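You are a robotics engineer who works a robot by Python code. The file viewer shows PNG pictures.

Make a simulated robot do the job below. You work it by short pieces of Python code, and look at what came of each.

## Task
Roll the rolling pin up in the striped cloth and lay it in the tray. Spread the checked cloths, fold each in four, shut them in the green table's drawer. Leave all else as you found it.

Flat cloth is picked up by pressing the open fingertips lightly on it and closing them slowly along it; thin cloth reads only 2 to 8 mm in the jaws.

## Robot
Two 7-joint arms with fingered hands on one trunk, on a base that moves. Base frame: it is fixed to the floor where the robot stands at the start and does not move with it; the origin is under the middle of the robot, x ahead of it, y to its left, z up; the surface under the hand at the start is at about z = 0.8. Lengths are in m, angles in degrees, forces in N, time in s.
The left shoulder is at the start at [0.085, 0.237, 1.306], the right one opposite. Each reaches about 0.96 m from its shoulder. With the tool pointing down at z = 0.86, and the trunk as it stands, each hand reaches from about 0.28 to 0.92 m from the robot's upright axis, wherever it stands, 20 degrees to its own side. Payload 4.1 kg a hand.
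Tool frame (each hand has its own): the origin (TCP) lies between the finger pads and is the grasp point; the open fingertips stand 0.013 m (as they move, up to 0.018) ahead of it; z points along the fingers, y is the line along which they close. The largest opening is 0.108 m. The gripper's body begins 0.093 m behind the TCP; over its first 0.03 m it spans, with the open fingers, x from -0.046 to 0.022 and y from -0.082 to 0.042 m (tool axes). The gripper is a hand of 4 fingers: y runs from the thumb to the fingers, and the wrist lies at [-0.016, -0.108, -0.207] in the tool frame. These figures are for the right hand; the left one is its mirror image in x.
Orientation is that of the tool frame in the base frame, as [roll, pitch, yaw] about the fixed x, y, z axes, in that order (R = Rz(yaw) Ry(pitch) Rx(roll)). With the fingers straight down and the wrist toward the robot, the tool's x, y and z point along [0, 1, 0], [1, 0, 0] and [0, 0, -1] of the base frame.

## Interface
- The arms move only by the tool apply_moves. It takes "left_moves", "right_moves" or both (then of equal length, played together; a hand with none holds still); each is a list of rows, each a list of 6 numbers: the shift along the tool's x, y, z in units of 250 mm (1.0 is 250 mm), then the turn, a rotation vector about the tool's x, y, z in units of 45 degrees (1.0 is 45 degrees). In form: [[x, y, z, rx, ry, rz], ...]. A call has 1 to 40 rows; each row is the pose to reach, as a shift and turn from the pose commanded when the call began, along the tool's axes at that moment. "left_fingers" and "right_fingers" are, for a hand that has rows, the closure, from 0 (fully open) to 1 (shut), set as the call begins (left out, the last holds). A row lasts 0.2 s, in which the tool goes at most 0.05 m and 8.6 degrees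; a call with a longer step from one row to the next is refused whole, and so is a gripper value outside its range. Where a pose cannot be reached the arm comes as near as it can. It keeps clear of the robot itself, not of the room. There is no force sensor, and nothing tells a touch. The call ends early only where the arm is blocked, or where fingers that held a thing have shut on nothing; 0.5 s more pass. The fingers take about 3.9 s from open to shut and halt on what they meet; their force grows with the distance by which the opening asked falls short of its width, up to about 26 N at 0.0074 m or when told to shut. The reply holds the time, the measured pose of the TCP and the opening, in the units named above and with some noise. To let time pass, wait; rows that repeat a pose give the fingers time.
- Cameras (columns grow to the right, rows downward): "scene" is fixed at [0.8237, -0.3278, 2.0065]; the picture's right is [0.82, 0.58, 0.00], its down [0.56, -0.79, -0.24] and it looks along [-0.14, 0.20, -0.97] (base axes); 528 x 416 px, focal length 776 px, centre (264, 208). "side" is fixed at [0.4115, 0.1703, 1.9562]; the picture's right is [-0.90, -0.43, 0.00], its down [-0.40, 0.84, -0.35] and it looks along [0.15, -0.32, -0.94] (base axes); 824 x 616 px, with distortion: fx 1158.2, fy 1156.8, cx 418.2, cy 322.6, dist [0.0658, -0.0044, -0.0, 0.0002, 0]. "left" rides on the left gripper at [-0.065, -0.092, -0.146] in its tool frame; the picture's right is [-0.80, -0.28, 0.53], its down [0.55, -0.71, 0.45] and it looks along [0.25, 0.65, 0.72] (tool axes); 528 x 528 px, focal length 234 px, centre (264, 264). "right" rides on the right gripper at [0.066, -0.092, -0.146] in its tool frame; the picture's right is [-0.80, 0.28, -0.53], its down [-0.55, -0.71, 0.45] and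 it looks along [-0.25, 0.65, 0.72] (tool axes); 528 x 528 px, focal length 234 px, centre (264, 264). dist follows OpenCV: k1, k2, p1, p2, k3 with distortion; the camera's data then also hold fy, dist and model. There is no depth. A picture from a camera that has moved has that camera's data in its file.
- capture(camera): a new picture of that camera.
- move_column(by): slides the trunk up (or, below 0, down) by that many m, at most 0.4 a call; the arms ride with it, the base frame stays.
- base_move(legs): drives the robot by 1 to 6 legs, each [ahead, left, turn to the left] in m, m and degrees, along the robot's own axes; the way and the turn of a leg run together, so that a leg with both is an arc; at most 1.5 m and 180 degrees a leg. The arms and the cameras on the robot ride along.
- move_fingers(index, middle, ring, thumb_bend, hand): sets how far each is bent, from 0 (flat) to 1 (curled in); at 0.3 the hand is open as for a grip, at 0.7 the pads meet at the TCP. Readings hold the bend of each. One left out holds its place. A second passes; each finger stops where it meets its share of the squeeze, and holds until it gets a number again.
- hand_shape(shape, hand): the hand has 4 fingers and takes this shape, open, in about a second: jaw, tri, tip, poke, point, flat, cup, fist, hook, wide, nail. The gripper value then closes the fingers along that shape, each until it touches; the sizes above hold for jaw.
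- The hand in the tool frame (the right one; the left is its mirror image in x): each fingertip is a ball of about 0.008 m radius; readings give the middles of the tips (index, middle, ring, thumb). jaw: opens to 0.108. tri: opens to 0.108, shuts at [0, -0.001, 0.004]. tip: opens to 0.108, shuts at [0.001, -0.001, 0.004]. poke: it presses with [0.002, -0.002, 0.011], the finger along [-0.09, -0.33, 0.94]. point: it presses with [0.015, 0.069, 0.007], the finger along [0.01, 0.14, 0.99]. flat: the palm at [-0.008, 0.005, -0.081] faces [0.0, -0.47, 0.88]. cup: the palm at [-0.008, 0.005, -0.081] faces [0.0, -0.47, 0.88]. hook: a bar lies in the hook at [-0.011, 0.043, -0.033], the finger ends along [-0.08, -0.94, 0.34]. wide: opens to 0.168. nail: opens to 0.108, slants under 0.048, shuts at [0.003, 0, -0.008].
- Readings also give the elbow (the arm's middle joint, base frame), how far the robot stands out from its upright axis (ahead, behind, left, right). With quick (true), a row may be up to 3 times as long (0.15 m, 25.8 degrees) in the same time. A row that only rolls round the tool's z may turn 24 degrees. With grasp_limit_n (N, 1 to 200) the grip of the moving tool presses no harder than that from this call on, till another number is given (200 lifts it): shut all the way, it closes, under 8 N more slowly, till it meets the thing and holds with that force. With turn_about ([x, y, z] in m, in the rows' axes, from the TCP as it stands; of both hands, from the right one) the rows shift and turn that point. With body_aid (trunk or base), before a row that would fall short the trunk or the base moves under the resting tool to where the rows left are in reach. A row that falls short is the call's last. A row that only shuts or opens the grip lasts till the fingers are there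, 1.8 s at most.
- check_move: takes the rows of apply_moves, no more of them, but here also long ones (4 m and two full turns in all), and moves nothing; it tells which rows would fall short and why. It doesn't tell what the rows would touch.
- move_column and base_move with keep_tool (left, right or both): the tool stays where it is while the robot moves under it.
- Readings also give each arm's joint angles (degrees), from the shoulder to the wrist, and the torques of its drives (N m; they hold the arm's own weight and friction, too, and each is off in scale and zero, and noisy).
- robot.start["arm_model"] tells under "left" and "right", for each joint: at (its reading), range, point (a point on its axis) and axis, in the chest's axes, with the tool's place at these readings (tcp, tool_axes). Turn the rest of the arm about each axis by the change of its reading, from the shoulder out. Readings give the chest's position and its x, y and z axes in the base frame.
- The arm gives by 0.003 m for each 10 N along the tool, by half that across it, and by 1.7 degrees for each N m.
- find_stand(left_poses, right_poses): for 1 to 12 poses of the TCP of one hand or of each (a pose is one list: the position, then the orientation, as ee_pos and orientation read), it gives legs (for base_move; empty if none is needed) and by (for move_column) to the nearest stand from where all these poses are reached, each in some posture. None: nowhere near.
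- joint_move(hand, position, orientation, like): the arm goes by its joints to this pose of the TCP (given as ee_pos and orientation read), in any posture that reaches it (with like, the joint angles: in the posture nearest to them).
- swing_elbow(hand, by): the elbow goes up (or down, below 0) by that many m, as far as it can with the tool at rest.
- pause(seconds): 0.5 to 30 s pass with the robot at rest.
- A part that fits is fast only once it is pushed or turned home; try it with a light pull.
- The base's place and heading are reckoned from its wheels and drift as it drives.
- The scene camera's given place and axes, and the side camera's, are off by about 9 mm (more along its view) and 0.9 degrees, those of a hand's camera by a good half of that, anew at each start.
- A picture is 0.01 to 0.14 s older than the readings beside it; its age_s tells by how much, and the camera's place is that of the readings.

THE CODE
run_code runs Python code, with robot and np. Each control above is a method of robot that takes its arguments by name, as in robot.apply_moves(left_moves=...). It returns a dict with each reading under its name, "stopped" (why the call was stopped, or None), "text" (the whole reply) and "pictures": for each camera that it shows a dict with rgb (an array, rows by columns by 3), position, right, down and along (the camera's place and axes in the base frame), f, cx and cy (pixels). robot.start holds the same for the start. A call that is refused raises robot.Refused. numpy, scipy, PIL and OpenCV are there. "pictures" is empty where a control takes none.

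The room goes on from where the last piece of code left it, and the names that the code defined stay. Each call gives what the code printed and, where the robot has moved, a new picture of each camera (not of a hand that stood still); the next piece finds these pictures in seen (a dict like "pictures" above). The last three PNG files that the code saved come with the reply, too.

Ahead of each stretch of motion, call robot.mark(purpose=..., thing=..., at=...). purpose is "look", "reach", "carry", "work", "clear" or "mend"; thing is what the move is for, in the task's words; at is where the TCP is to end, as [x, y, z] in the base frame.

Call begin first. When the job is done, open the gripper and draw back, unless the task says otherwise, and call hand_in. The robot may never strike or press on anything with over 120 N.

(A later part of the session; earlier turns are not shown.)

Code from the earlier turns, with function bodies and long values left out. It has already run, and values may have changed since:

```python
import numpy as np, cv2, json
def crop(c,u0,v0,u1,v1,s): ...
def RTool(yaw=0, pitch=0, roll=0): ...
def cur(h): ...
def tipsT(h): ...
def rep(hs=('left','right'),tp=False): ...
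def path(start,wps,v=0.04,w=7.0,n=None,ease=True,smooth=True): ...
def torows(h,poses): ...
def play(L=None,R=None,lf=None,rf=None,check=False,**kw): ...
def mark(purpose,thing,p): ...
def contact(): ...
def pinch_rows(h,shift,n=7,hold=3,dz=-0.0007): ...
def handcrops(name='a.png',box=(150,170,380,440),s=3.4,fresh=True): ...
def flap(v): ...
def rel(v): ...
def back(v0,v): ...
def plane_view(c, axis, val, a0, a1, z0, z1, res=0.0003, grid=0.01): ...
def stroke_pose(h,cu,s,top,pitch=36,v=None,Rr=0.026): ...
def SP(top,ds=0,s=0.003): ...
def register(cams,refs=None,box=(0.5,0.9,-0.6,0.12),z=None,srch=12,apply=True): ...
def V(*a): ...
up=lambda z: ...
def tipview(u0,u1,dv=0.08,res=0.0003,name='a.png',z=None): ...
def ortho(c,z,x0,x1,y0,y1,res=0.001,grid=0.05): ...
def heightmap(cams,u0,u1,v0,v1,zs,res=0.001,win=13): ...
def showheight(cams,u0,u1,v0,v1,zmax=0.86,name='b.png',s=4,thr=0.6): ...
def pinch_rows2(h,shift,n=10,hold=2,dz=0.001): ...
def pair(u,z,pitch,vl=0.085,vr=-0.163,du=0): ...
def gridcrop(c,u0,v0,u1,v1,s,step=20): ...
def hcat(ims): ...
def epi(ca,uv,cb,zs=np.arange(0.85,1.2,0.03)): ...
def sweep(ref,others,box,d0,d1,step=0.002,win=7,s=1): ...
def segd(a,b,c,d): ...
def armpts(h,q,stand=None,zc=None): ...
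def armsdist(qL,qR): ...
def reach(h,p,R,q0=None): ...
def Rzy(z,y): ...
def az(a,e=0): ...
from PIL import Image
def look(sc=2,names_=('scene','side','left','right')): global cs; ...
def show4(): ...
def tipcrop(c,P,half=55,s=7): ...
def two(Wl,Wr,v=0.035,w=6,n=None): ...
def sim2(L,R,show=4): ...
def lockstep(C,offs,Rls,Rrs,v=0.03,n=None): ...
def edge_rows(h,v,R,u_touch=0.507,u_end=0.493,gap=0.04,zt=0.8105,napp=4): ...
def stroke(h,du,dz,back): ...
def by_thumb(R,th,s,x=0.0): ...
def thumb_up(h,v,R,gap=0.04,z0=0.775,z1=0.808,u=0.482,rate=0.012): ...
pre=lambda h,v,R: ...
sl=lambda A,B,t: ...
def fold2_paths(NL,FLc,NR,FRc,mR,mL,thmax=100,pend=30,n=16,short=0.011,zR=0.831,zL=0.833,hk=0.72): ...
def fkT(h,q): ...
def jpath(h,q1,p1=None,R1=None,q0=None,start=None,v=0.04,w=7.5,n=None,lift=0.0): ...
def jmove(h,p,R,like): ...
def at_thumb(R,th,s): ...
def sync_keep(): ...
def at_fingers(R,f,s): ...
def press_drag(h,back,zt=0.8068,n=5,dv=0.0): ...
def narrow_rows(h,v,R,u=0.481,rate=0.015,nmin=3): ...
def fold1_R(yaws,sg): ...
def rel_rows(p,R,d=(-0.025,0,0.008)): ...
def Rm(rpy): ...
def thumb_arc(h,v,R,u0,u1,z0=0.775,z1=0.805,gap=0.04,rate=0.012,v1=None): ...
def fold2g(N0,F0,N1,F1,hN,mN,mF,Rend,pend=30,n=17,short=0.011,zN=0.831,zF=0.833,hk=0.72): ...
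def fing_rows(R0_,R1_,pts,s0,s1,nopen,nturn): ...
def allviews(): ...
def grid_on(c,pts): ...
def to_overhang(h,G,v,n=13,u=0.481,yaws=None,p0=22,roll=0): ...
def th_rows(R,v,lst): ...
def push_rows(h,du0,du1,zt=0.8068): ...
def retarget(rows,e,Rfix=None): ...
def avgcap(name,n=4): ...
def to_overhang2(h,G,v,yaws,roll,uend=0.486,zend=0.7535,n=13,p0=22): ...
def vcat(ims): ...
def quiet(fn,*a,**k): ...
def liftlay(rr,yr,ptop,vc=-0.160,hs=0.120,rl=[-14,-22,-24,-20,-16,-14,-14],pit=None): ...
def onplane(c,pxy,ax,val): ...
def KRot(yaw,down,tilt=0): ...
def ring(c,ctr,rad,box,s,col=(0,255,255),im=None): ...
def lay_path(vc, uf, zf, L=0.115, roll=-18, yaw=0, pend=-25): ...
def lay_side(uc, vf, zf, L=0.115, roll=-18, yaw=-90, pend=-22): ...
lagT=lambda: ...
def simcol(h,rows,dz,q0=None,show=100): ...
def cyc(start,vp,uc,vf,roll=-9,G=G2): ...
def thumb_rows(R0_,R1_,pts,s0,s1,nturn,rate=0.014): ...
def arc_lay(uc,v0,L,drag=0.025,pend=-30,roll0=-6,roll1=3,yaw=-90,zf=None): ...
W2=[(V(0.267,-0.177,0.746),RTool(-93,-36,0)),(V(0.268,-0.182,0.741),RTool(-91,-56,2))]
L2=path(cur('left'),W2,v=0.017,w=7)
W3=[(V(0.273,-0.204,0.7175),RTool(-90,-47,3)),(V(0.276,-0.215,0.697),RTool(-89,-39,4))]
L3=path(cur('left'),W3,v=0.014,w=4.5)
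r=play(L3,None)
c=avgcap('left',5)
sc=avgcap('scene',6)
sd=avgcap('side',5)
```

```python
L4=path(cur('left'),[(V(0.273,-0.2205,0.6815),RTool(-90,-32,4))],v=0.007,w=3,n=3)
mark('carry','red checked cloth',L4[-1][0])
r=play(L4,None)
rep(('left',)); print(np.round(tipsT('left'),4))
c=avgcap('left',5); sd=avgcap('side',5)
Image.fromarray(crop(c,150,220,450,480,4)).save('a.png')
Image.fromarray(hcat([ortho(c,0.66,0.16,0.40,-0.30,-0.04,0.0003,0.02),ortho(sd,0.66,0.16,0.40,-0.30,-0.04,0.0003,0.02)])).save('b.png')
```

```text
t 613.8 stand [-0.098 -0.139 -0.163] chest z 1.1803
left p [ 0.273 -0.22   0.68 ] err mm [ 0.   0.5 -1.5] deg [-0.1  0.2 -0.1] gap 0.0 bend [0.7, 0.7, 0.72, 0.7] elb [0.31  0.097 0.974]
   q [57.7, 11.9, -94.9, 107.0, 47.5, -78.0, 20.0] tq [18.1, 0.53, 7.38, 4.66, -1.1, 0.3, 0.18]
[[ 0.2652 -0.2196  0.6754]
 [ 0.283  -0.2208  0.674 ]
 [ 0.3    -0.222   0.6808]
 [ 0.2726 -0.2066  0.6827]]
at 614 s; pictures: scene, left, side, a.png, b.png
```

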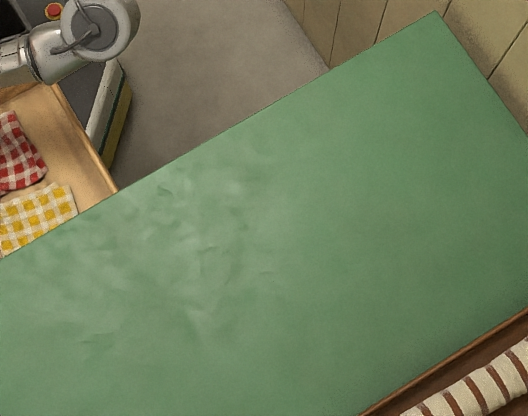

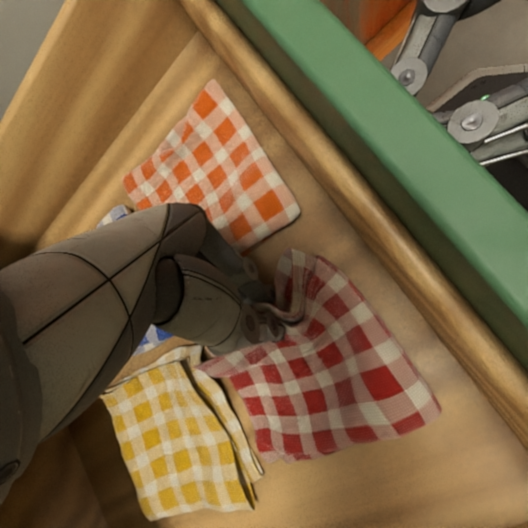

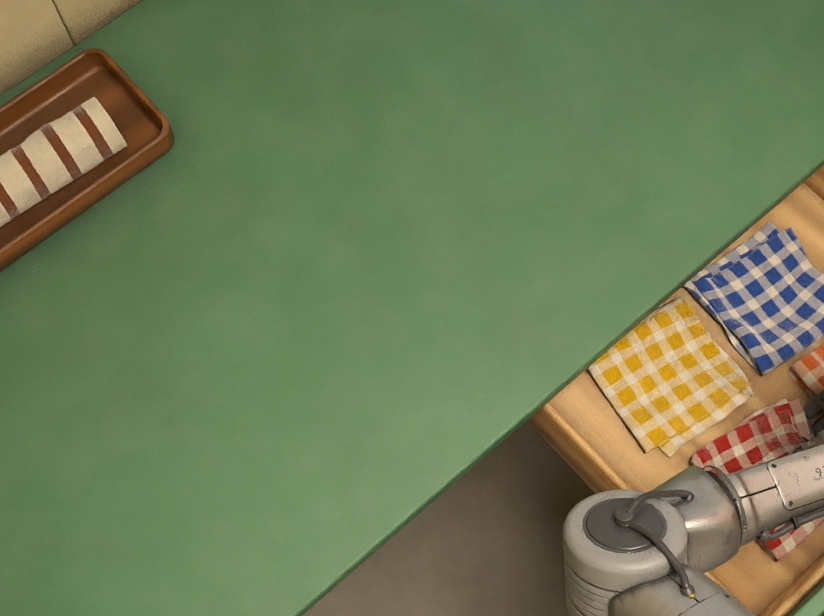

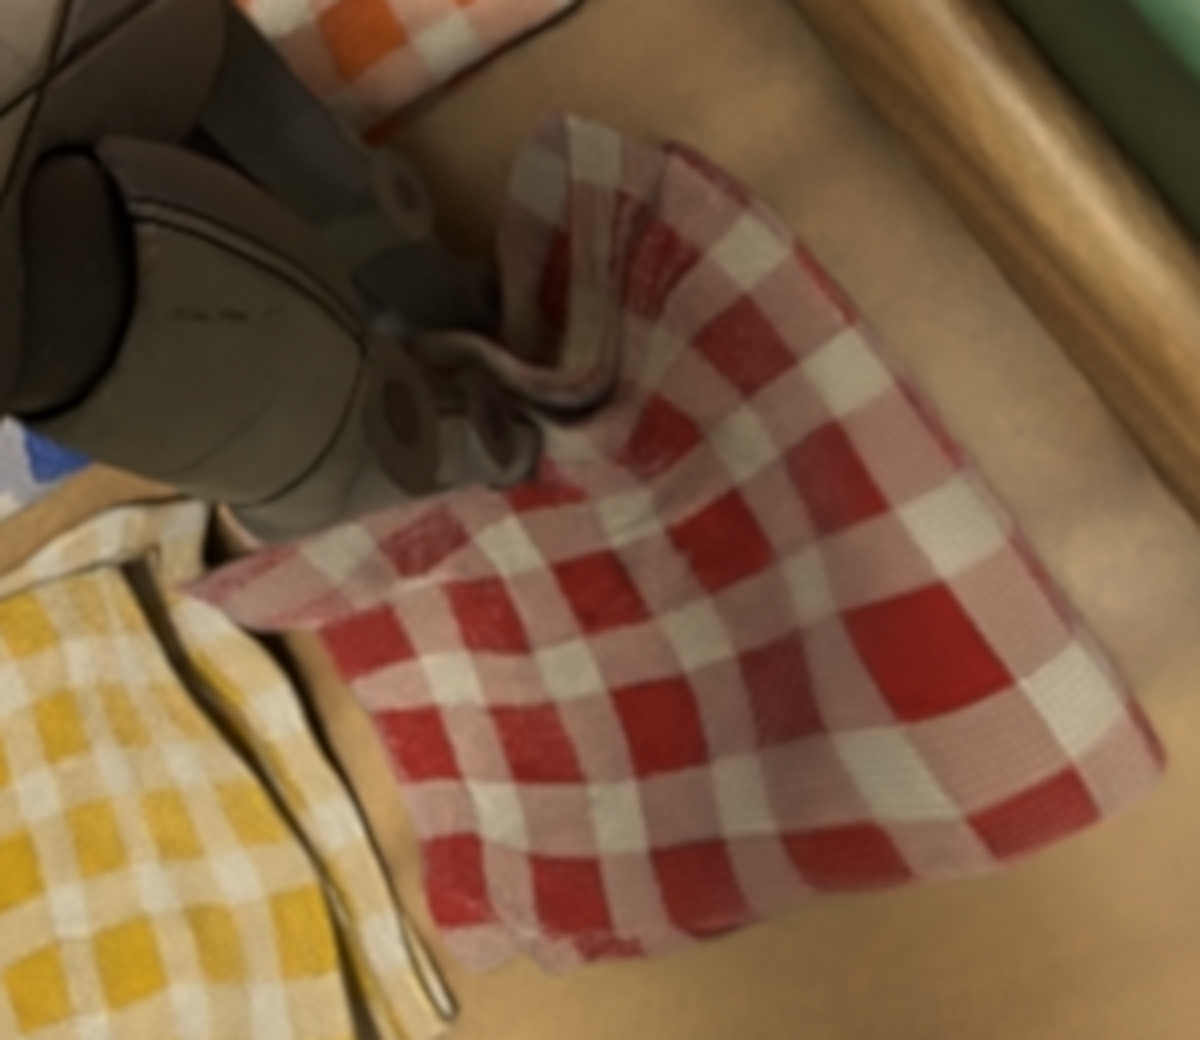

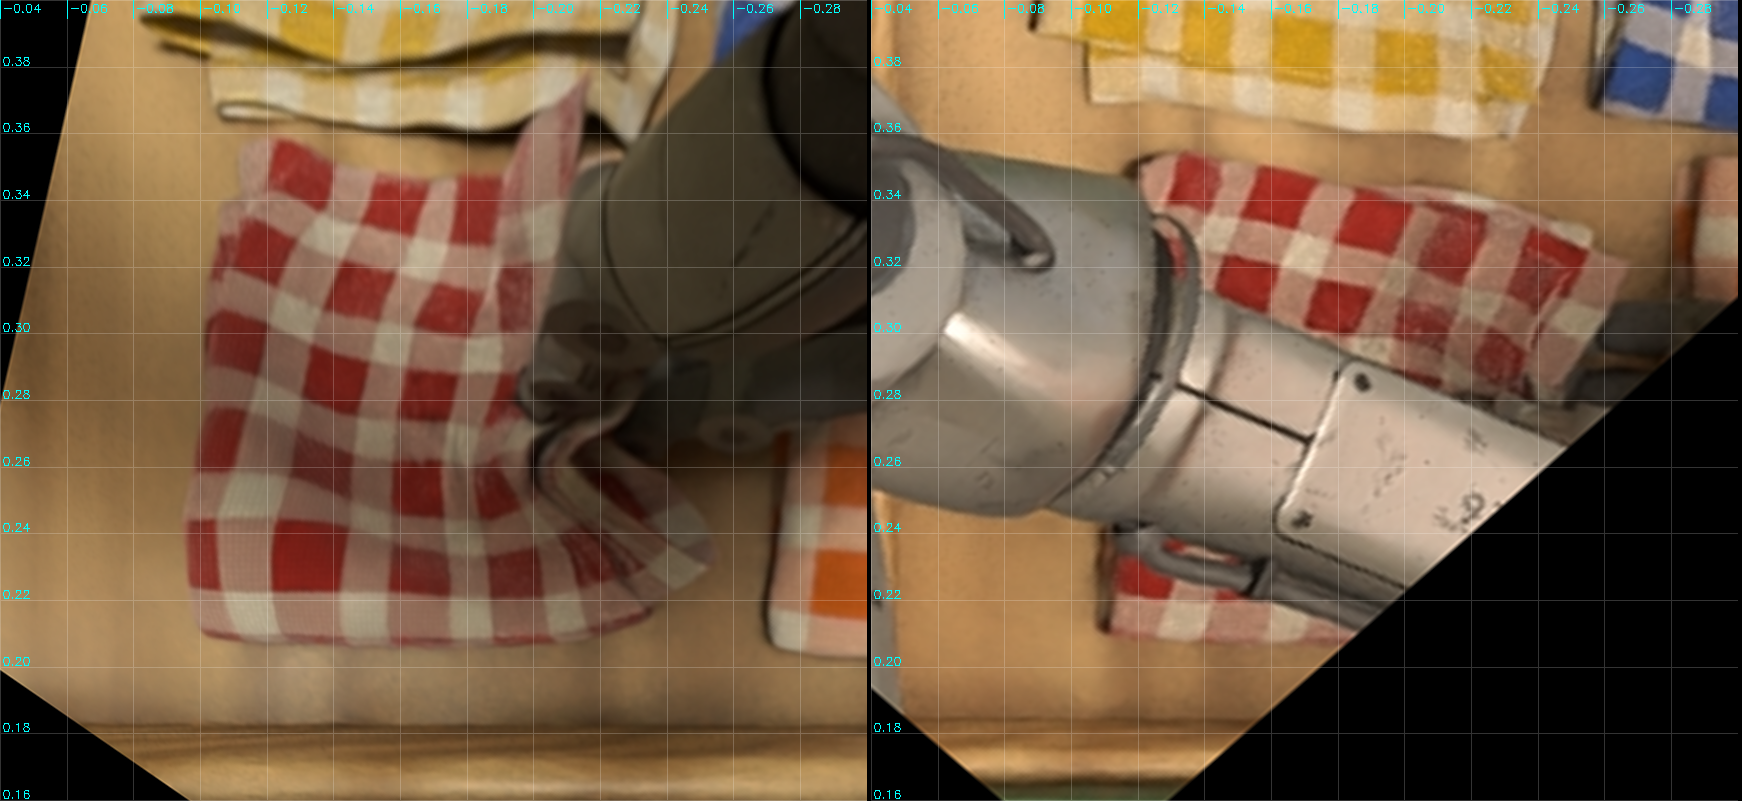

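```python
pl,Rl=cur('left'); th0=tipsT('left')[3]+V(0,0,0.001)
dd=[(0,-.004,0),(0,-.007,-.001),(0,-.011,-.003),(0,-.015,-.005),(0,-.019,-.0075),(0,-.023,-.010),(0,-.027,-.012)]
rows=thumb_rows(Rl,RTool(-90,23,5),[th0+V(*d) for d in dd],0.009,0.0225,7)
for k,(p,R) in enumerate(rows):
    s=min(0.0225,0.009+0.0028*(k+1))
    print(np.round(p,4),'fing',np.round(p+R[:,1]*s+R[:,2]*0.004,4),'thumb',np.round(p-R[:,1]*s+R[:,2]*0.003,4))
sim2(rows,None,show=3)
r=robot.check_move(left_moves=torows('left',rows))
if 'every row is in reach' in r['text']:
    mark('clear','red checked cloth',rows[-1][0])
    r=play(rows,None,lf=0.73)
    rep(('left',)); print(np.round(tipsT('left'),4))
    c=avgcap('left',5); sd=avgcap('side',5)
    Image.fromarray(crop(c,150,200,480,528,3)).save('a.png')
    Image.fromarray(hcat([ortho(c,0.66,0.16,0.40,-0.30,-0.04,0.0003,0.02),ortho(sd,0.66,0.16,0.40,-0.30,-0.04,0.0003,0.02)])).save('b.png')
else: print(r['text'])
```

```text
[ 0.2724 -0.2226  0.6816] fing [ 0.2727 -0.2317  0.6731] thumb [ 0.2726 -0.2106  0.6837]
[ 0.2724 -0.2284  0.6814] fing [ 0.2727 -0.2413  0.6735] thumb [ 0.2726 -0.2136  0.6827]
[ 0.2724 -0.2352  0.6811] fing [ 0.2727 -0.2519  0.6746] thumb [ 0.2726 -0.2176  0.6807]
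[ 0.2724 -0.2418  0.6815] fing [ 0.2728 -0.262   0.6773] thumb [ 0.2726 -0.2216  0.6787]
[ 0.2724 -0.2475  0.682 ] fing [ 0.2727 -0.2704  0.6809] thumb [ 0.2726 -0.2256  0.6762]
[ 0.2724 -0.2505  0.6824] fing [ 0.2727 -0.2733  0.6845] thumb [ 0.2726 -0.2296  0.6737]
[ 0.2723 -0.2531  0.6832] fing [ 0.2727 -0.2754  0.6883] thumb [ 0.2726 -0.2336  0.6717]
0 [ 0.272 -0.223  0.682] err 0.000 [ 55  17 -94 111  42 -72  20] elb [0.301 0.128 0.968]
3 [ 0.272 -0.242  0.681] err 0.000 [ 45  26 -91 114  28 -49  16] elb [0.255 0.202 0.932]
6 [ 0.272 -0.253  0.683] err 0.000 [ 33  31 -86 110  22 -21   9] elb [0.192 0.252 0.9  ]
min arm dist 0.185
t 615.8 stand [-0.098 -0.139 -0.163] chest z 1.1803
left p [ 0.2727 -0.2526  0.6816] err mm [ 0.3  0.6 -1.6] deg [-0.1 -0.1 -0.1] gap 0.0301 bend [0.59, 0.59, 0.59, 0.58] elb [0.192 0.253 0.897]
   q [32.9, 30.7, -86.3, 110.2, 21.0, -20.6, 9.1] tq [14.9, 1.23, 6.0, 7.55, -1.03, 1.22, 0.02]
[[ 0.2648 -0.2748  0.6863]
 [ 0.2824 -0.2751  0.6881]
 [ 0.3011 -0.2728  0.693 ]
 [ 0.274  -0.2317  0.6699]]
at 616 s; pictures: scene, left, side, a.png, b.png
```

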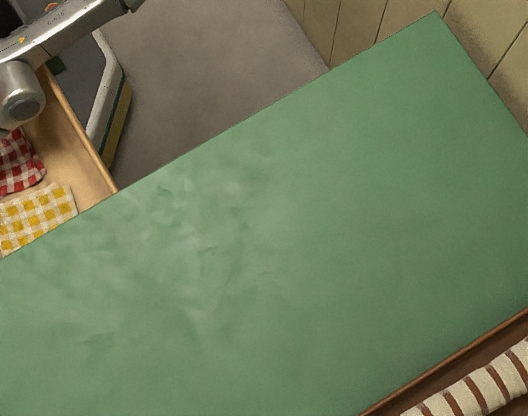

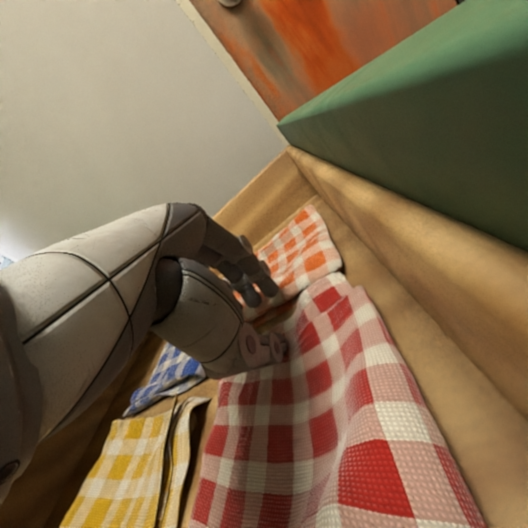

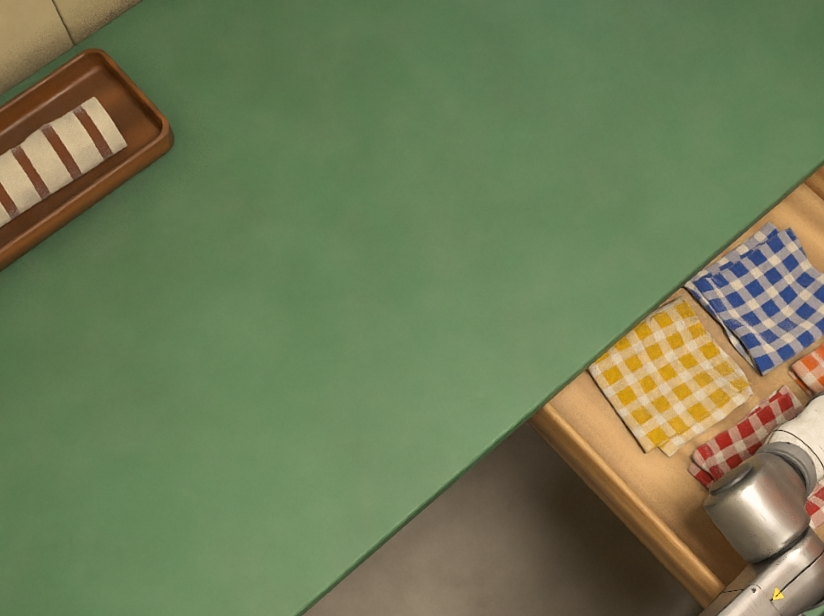

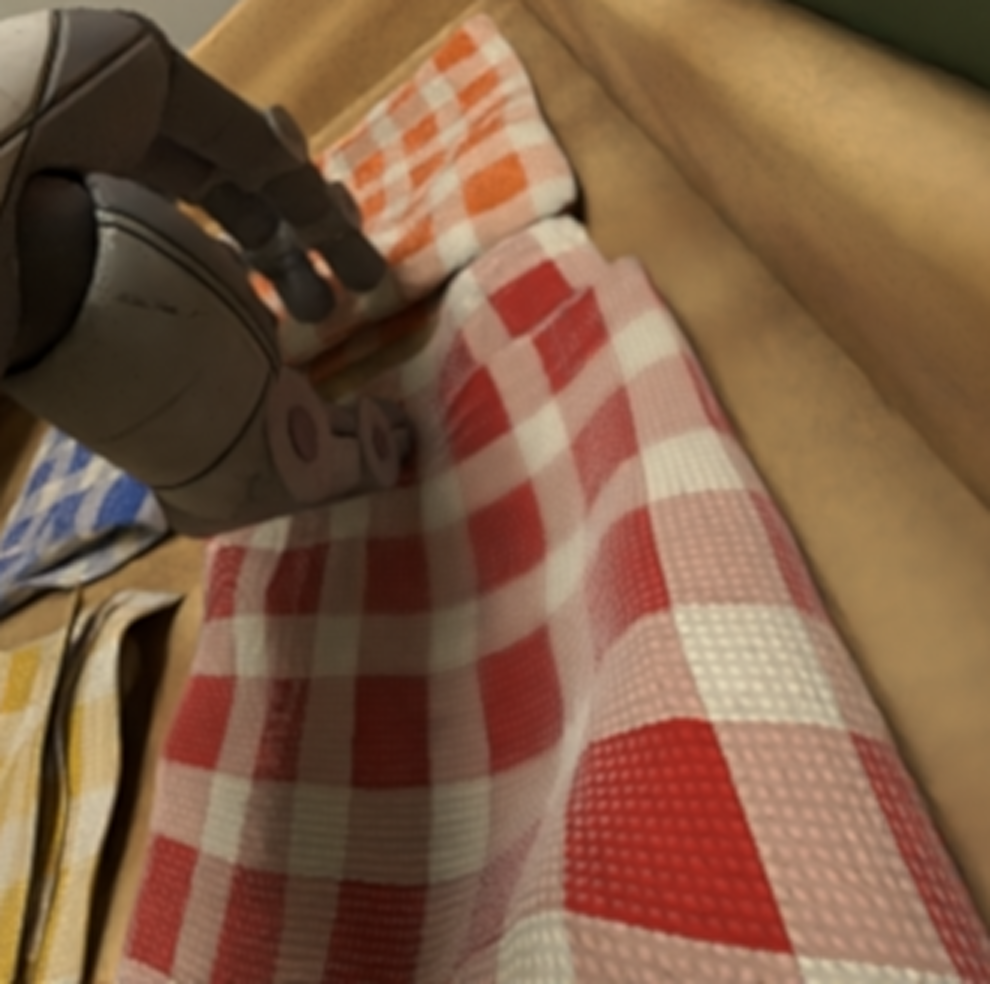

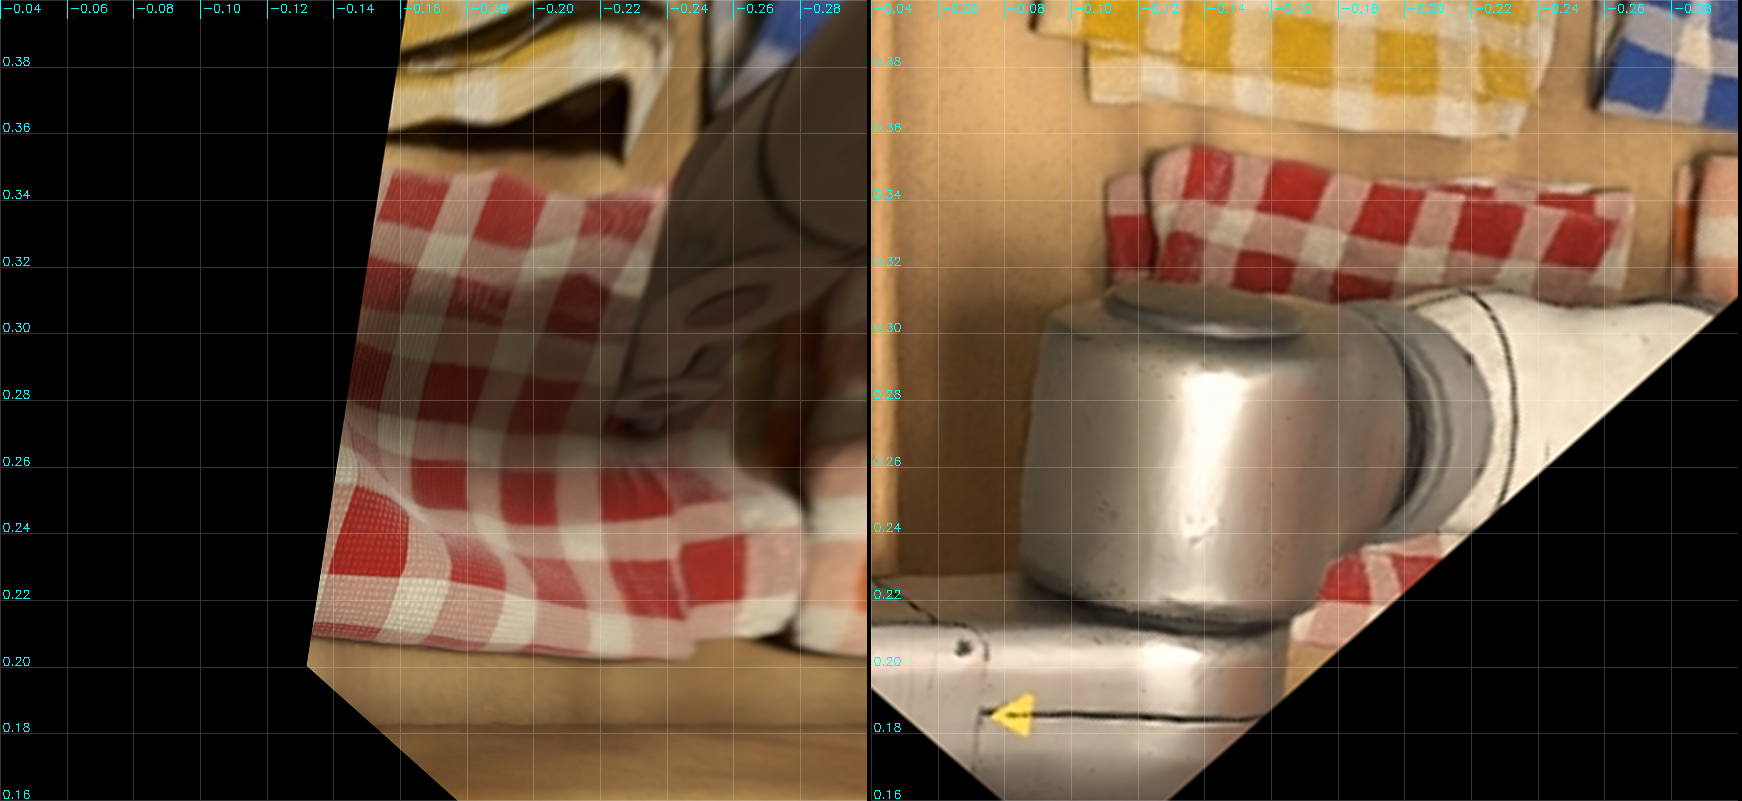

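```python
c=avgcap('left',8); sd=avgcap('side',8); sc=avgcap('scene',8)
print(np.round(c['position'],3))
Image.fromarray(hcat([crop(c,110,360,240,528,6),crop(sd,670,330,790,460,7)])).save('a.png')
Image.fromarray(plane_view(c,'u',0.36,-0.26,-0.14,0.635,0.70,res=0.00012,grid=0.005)).save('b.png')
```

```text
[ 0.192 -0.113  0.775]
at 616 s; pictures: a.png, b.png
```

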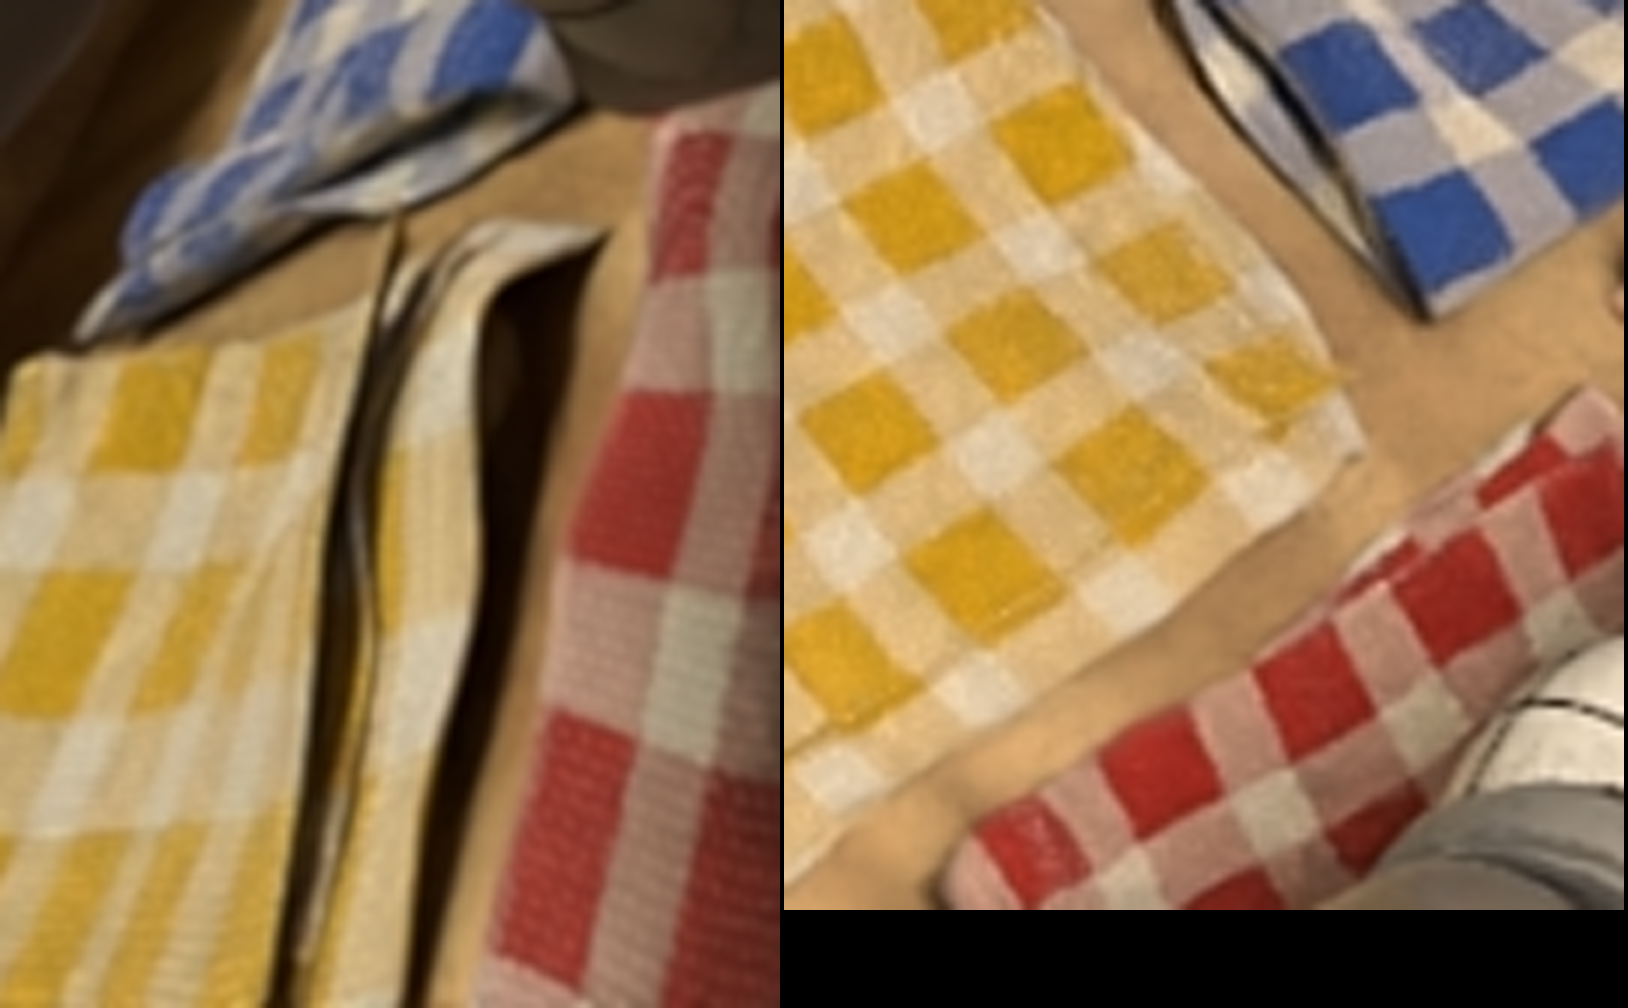

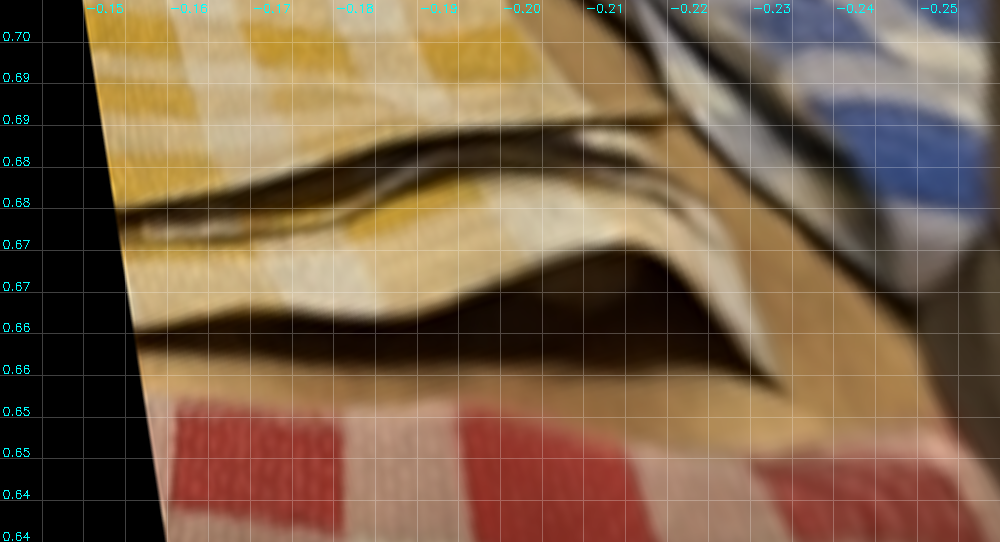

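```python
p,R=cur('left')
Wo=[(p+V(0.002,0.002,0.022),RTool(-90,19,5)),(V(0.295,-0.215,0.79),RTool(-88,14,3)),(V(0.335,-0.08,0.87),RTool(-84,12,0)),(V(0.36,0.07,0.895),RTool(-78,14,-2))]
Lo=path(cur('left'),Wo,v=0.036,w=6)
sim2(Lo,None,show=3)
r=robot.check_move(left_moves=torows('left',Lo))
if 'every row is in reach' in r['text']:
    mark('clear','red checked cloth',Lo[-1][0])
    r=play(Lo,None,lf=0.5)
    rep()
    c=avgcap('left',6); sd=avgcap('side',6); sc=avgcap('scene',6)
    Image.fromarray(crop(c,130,120,440,430,4)).save('a.png')
    Image.fromarray(hcat([ortho(sd,0.66,0.16,0.54,-0.46,-0.02,0.0005,0.02),ortho(c,0.66,0.16,0.54,-0.46,-0.02,0.0005,0.02)])).save('b.png')
else: print(r['text'])
```

```text
0 [ 0.274 -0.252  0.701] err 0.000 [ 36  31 -86 114  22 -27  11] elb [0.206 0.25  0.91 ]
3 [ 0.296 -0.213  0.792] err 0.000 [ 47  39 -84 128  32 -38  18] elb [0.258 0.281 0.986]
6 [ 0.322 -0.132  0.85 ] err 0.000 [ 55  55 -83 136  45 -33  16] elb [0.255 0.351 1.078]
9 [ 0.344 -0.036  0.881] err 0.000 [ 64  72 -89 138  67 -21   2] elb [0.211 0.41  1.178]
12 [0.359 0.058 0.895] err 0.000 [ 71  85 -91 134 114 -20 -41] elb [0.157 0.439 1.242]
13 [0.36  0.07  0.895] err 0.000 [ 70  86 -88 133 119 -21 -45] elb [0.148 0.444 1.241]
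min arm dist 0.19
t 619.9 stand [-0.098 -0.138 -0.163] chest z 1.1809
left p [0.3604 0.0709 0.8924] err mm [ 0.4  0.9 -2.6] deg [-0.1  0.1 -0.1] gap 0.0529 bend [0.5, 0.5, 0.5, 0.52] elb [0.149 0.448 1.233]
   q [66.9, 85.8, -85.9, 133.5, 116.6, -21.8, -43.1] tq [14.52, 8.47, 7.73, 0.85, -0.51, 0.76, 0.04]
right p [ 0.1399 -0.2561  0.7005] err mm [-0.3  0.7  0.3] deg [ 0.1 -0.2 -0. ] gap 0.011 bend [0.63, 0.7, 0.7, 0.65] elb [-0.312 -0.476  0.935]
   q [-48.8, 23.3, -33.8, 108.9, -35.6, 29.8, -60.9] tq [-7.84, 2.42, -1.88, 5.36, -0.72, 1.53, 0.2]
at 620 s; pictures: scene, left, side, a.png, b.png
```

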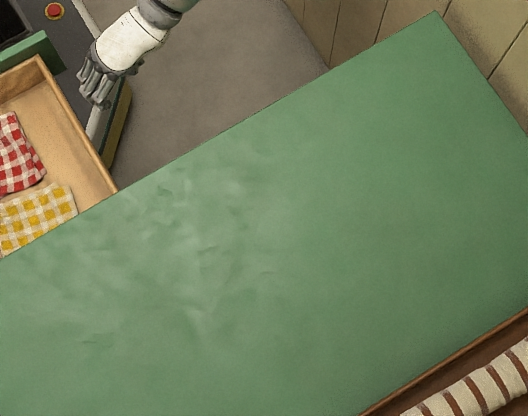

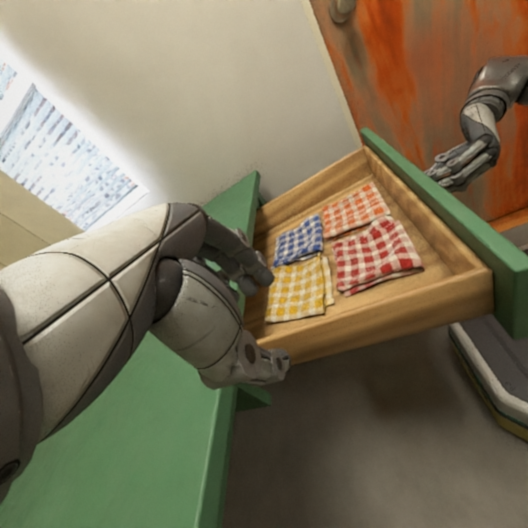

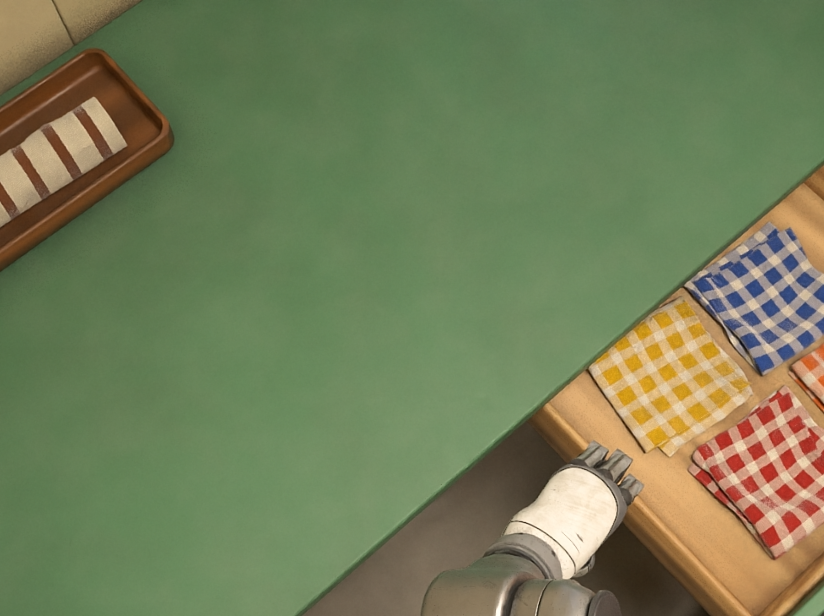

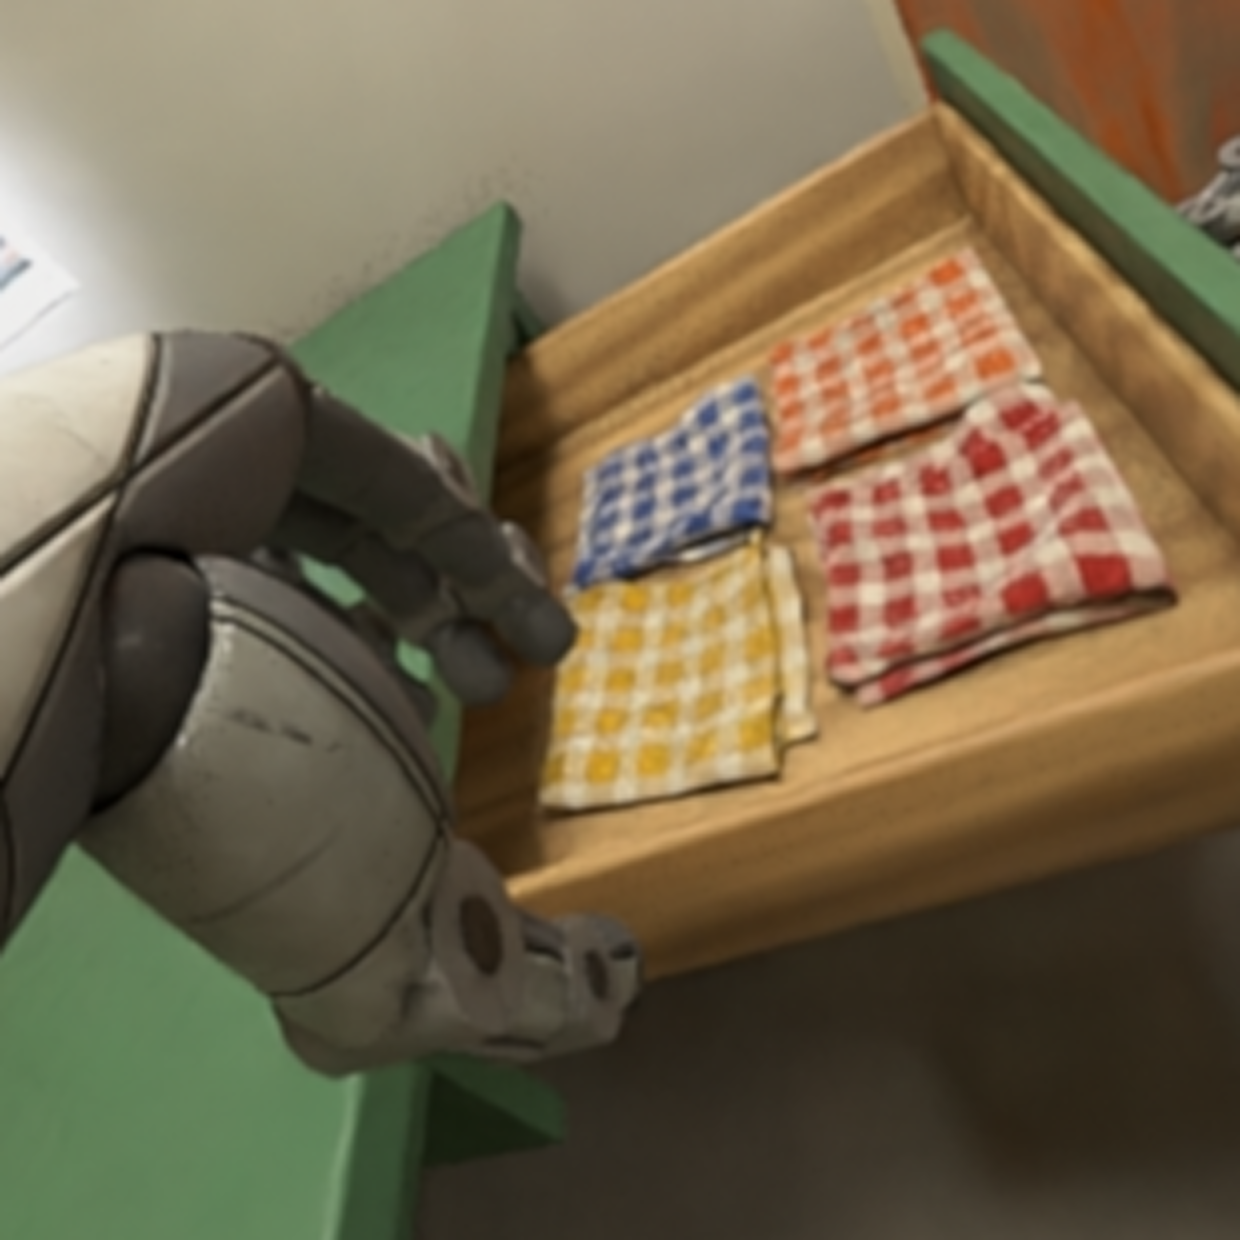

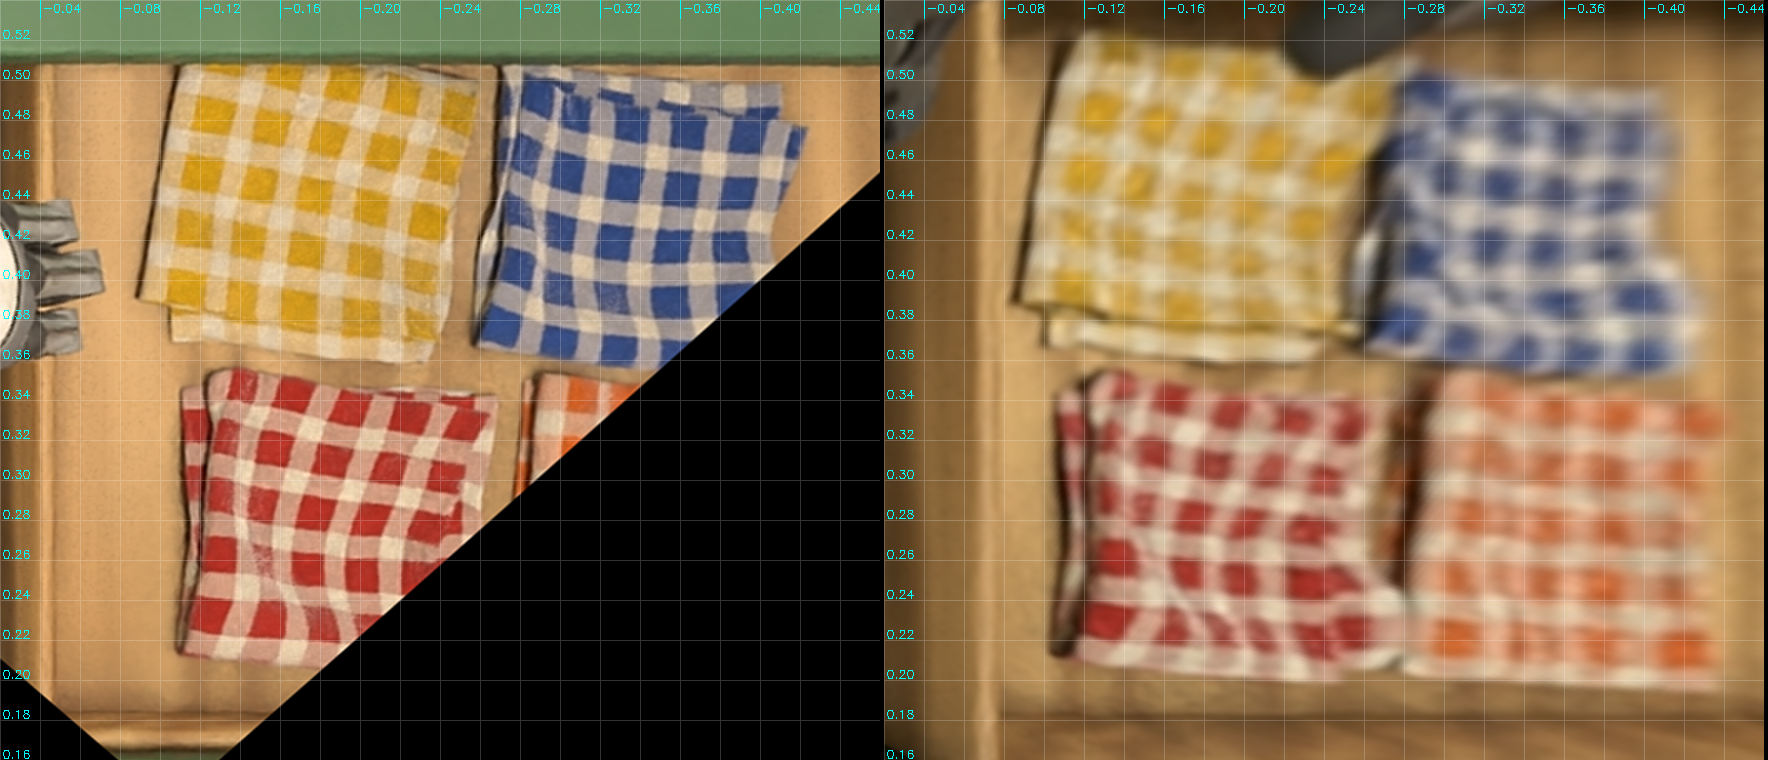

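```python
p,R=cur('right'); print(np.round(p,4))
Rp=path(cur('right'),[(V(0.505,-0.256,0.6995),R)],v=0.02,w=5)
sim2(None,Rp,show=3)
r=robot.check_move(right_moves=torows('right',Rp)); print(r['text'][:600])
sd=avgcap('side',6); Image.fromarray(ortho(sd,0.771,0.10,0.55,-0.3,0.06,0.0005,0.02)).save('a.png')
```

```text
[ 0.1402 -0.2569  0.7002]
0 [ 0.151 -0.257  0.7  ] err 0.000 [-47  24 -34 109 -36  27 -59] elb [-0.306 -0.482  0.924]
3 [ 0.209 -0.257  0.7  ] err 0.000 [-38  24 -35 109 -36  22 -54] elb [-0.261 -0.497  0.891]
6 [ 0.268 -0.257  0.7  ] err 0.000 [-30  25 -36 107 -34  17 -49] elb [-0.209 -0.511  0.864]
9 [ 0.327 -0.256  0.7  ] err 0.000 [-21  26 -37 103 -33  14 -46] elb [-0.154 -0.52   0.844]
12 [ 0.385 -0.256  0.7  ] err 0.000 [-13  26 -37  99 -31  13 -43] elb [-0.097 -0.525  0.831]
15 [ 0.444 -0.256  0.7  ] err 0.000 [ -5  25 -38  93 -28  12 -40] elb [-0.04  -0.525  0.826]
18 [ 0.498 -0.256  0.7  ] err 0.000 [  3  25 -38  86 -26  13 -39] elb [ 0.012 -0.519  0.826]
19 [ 0.505 -0.256  0.7  ] err 0.000 [  3  24 -38  85 -26  13 -39] elb [ 0.018 -0.518  0.826]
min arm dist 0.412
every row is in reach
right fingertips at the last pose, as now bent (base frame): [[0.367, -0.424, 0.687], [0.368, -0.435, 0.707], [0.366, -0.435, 0.724], [0.358, -0.452, 0.696]]
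at 620 s; pictures: scene, side, a.png
```

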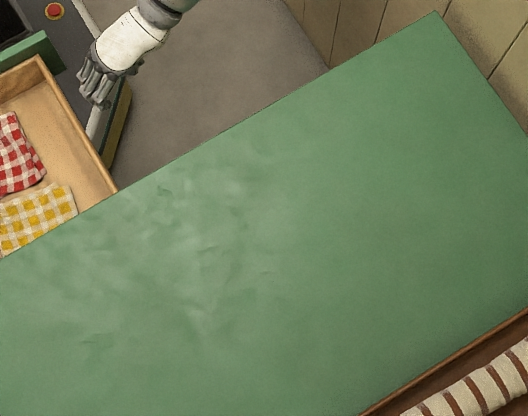

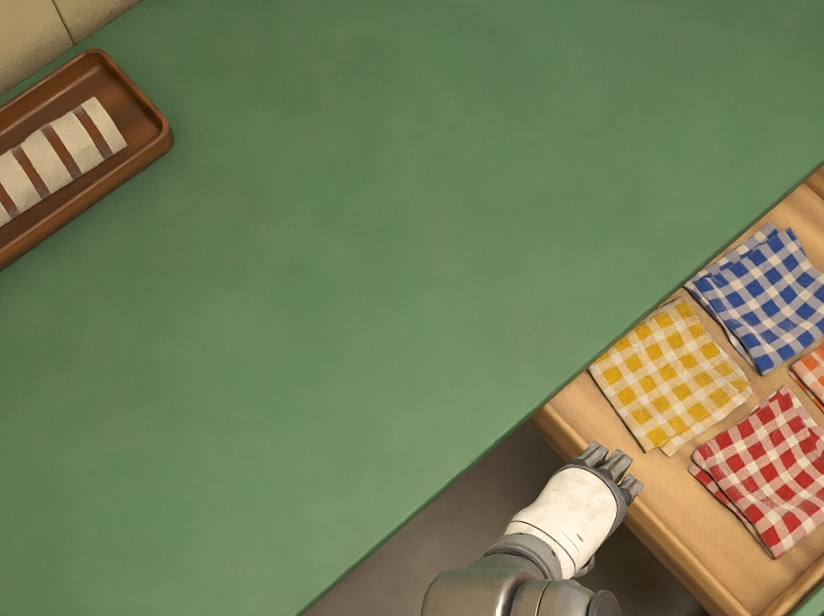

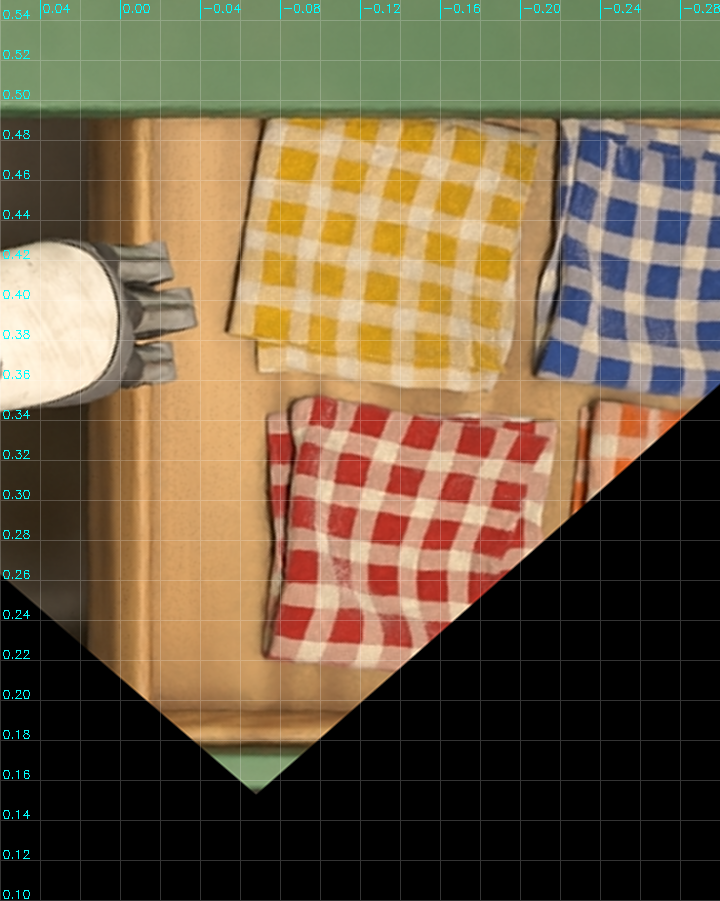

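```python
p,R=cur('right')
w=np.array([0.3,0.55,0.8]+[1]*9+[0.8,0.55,0.3]); tt=np.cumsum(w)/w.sum()
e=V(0.345,-0.2563,0.6998)
Rp=[(p+(e-p)*t_,R) for t_ in tt]
mark('work',"green table's drawer",e)
r=play(None,Rp)
rep(('right',))
c=avgcap('left',6); sd=avgcap('side',6)
Image.fromarray(hcat([ortho(sd,0.66,0.30,0.54,-0.46,-0.02,0.0005,0.02),crop(c,200,140,440,380,3)])).save('a.png')
```

```text
t 623.4 stand [-0.098 -0.138 -0.163] chest z 1.1809
right p [ 0.3356 -0.2559  0.7004] err mm [-9.4  0.4  0.6] deg [ 0.1 -0.4  0.2] gap 0.0122 bend [0.63, 0.7, 0.7, 0.65] elb [-0.145 -0.518  0.843]
   q [-20.8, 25.4, -35.8, 102.7, -33.0, 15.3, -45.2] tq [4.47, 0.97, 5.31, 5.5, 0.43, -0.87, 0.14]
at 623 s; pictures: scene, right, side, a.png
```

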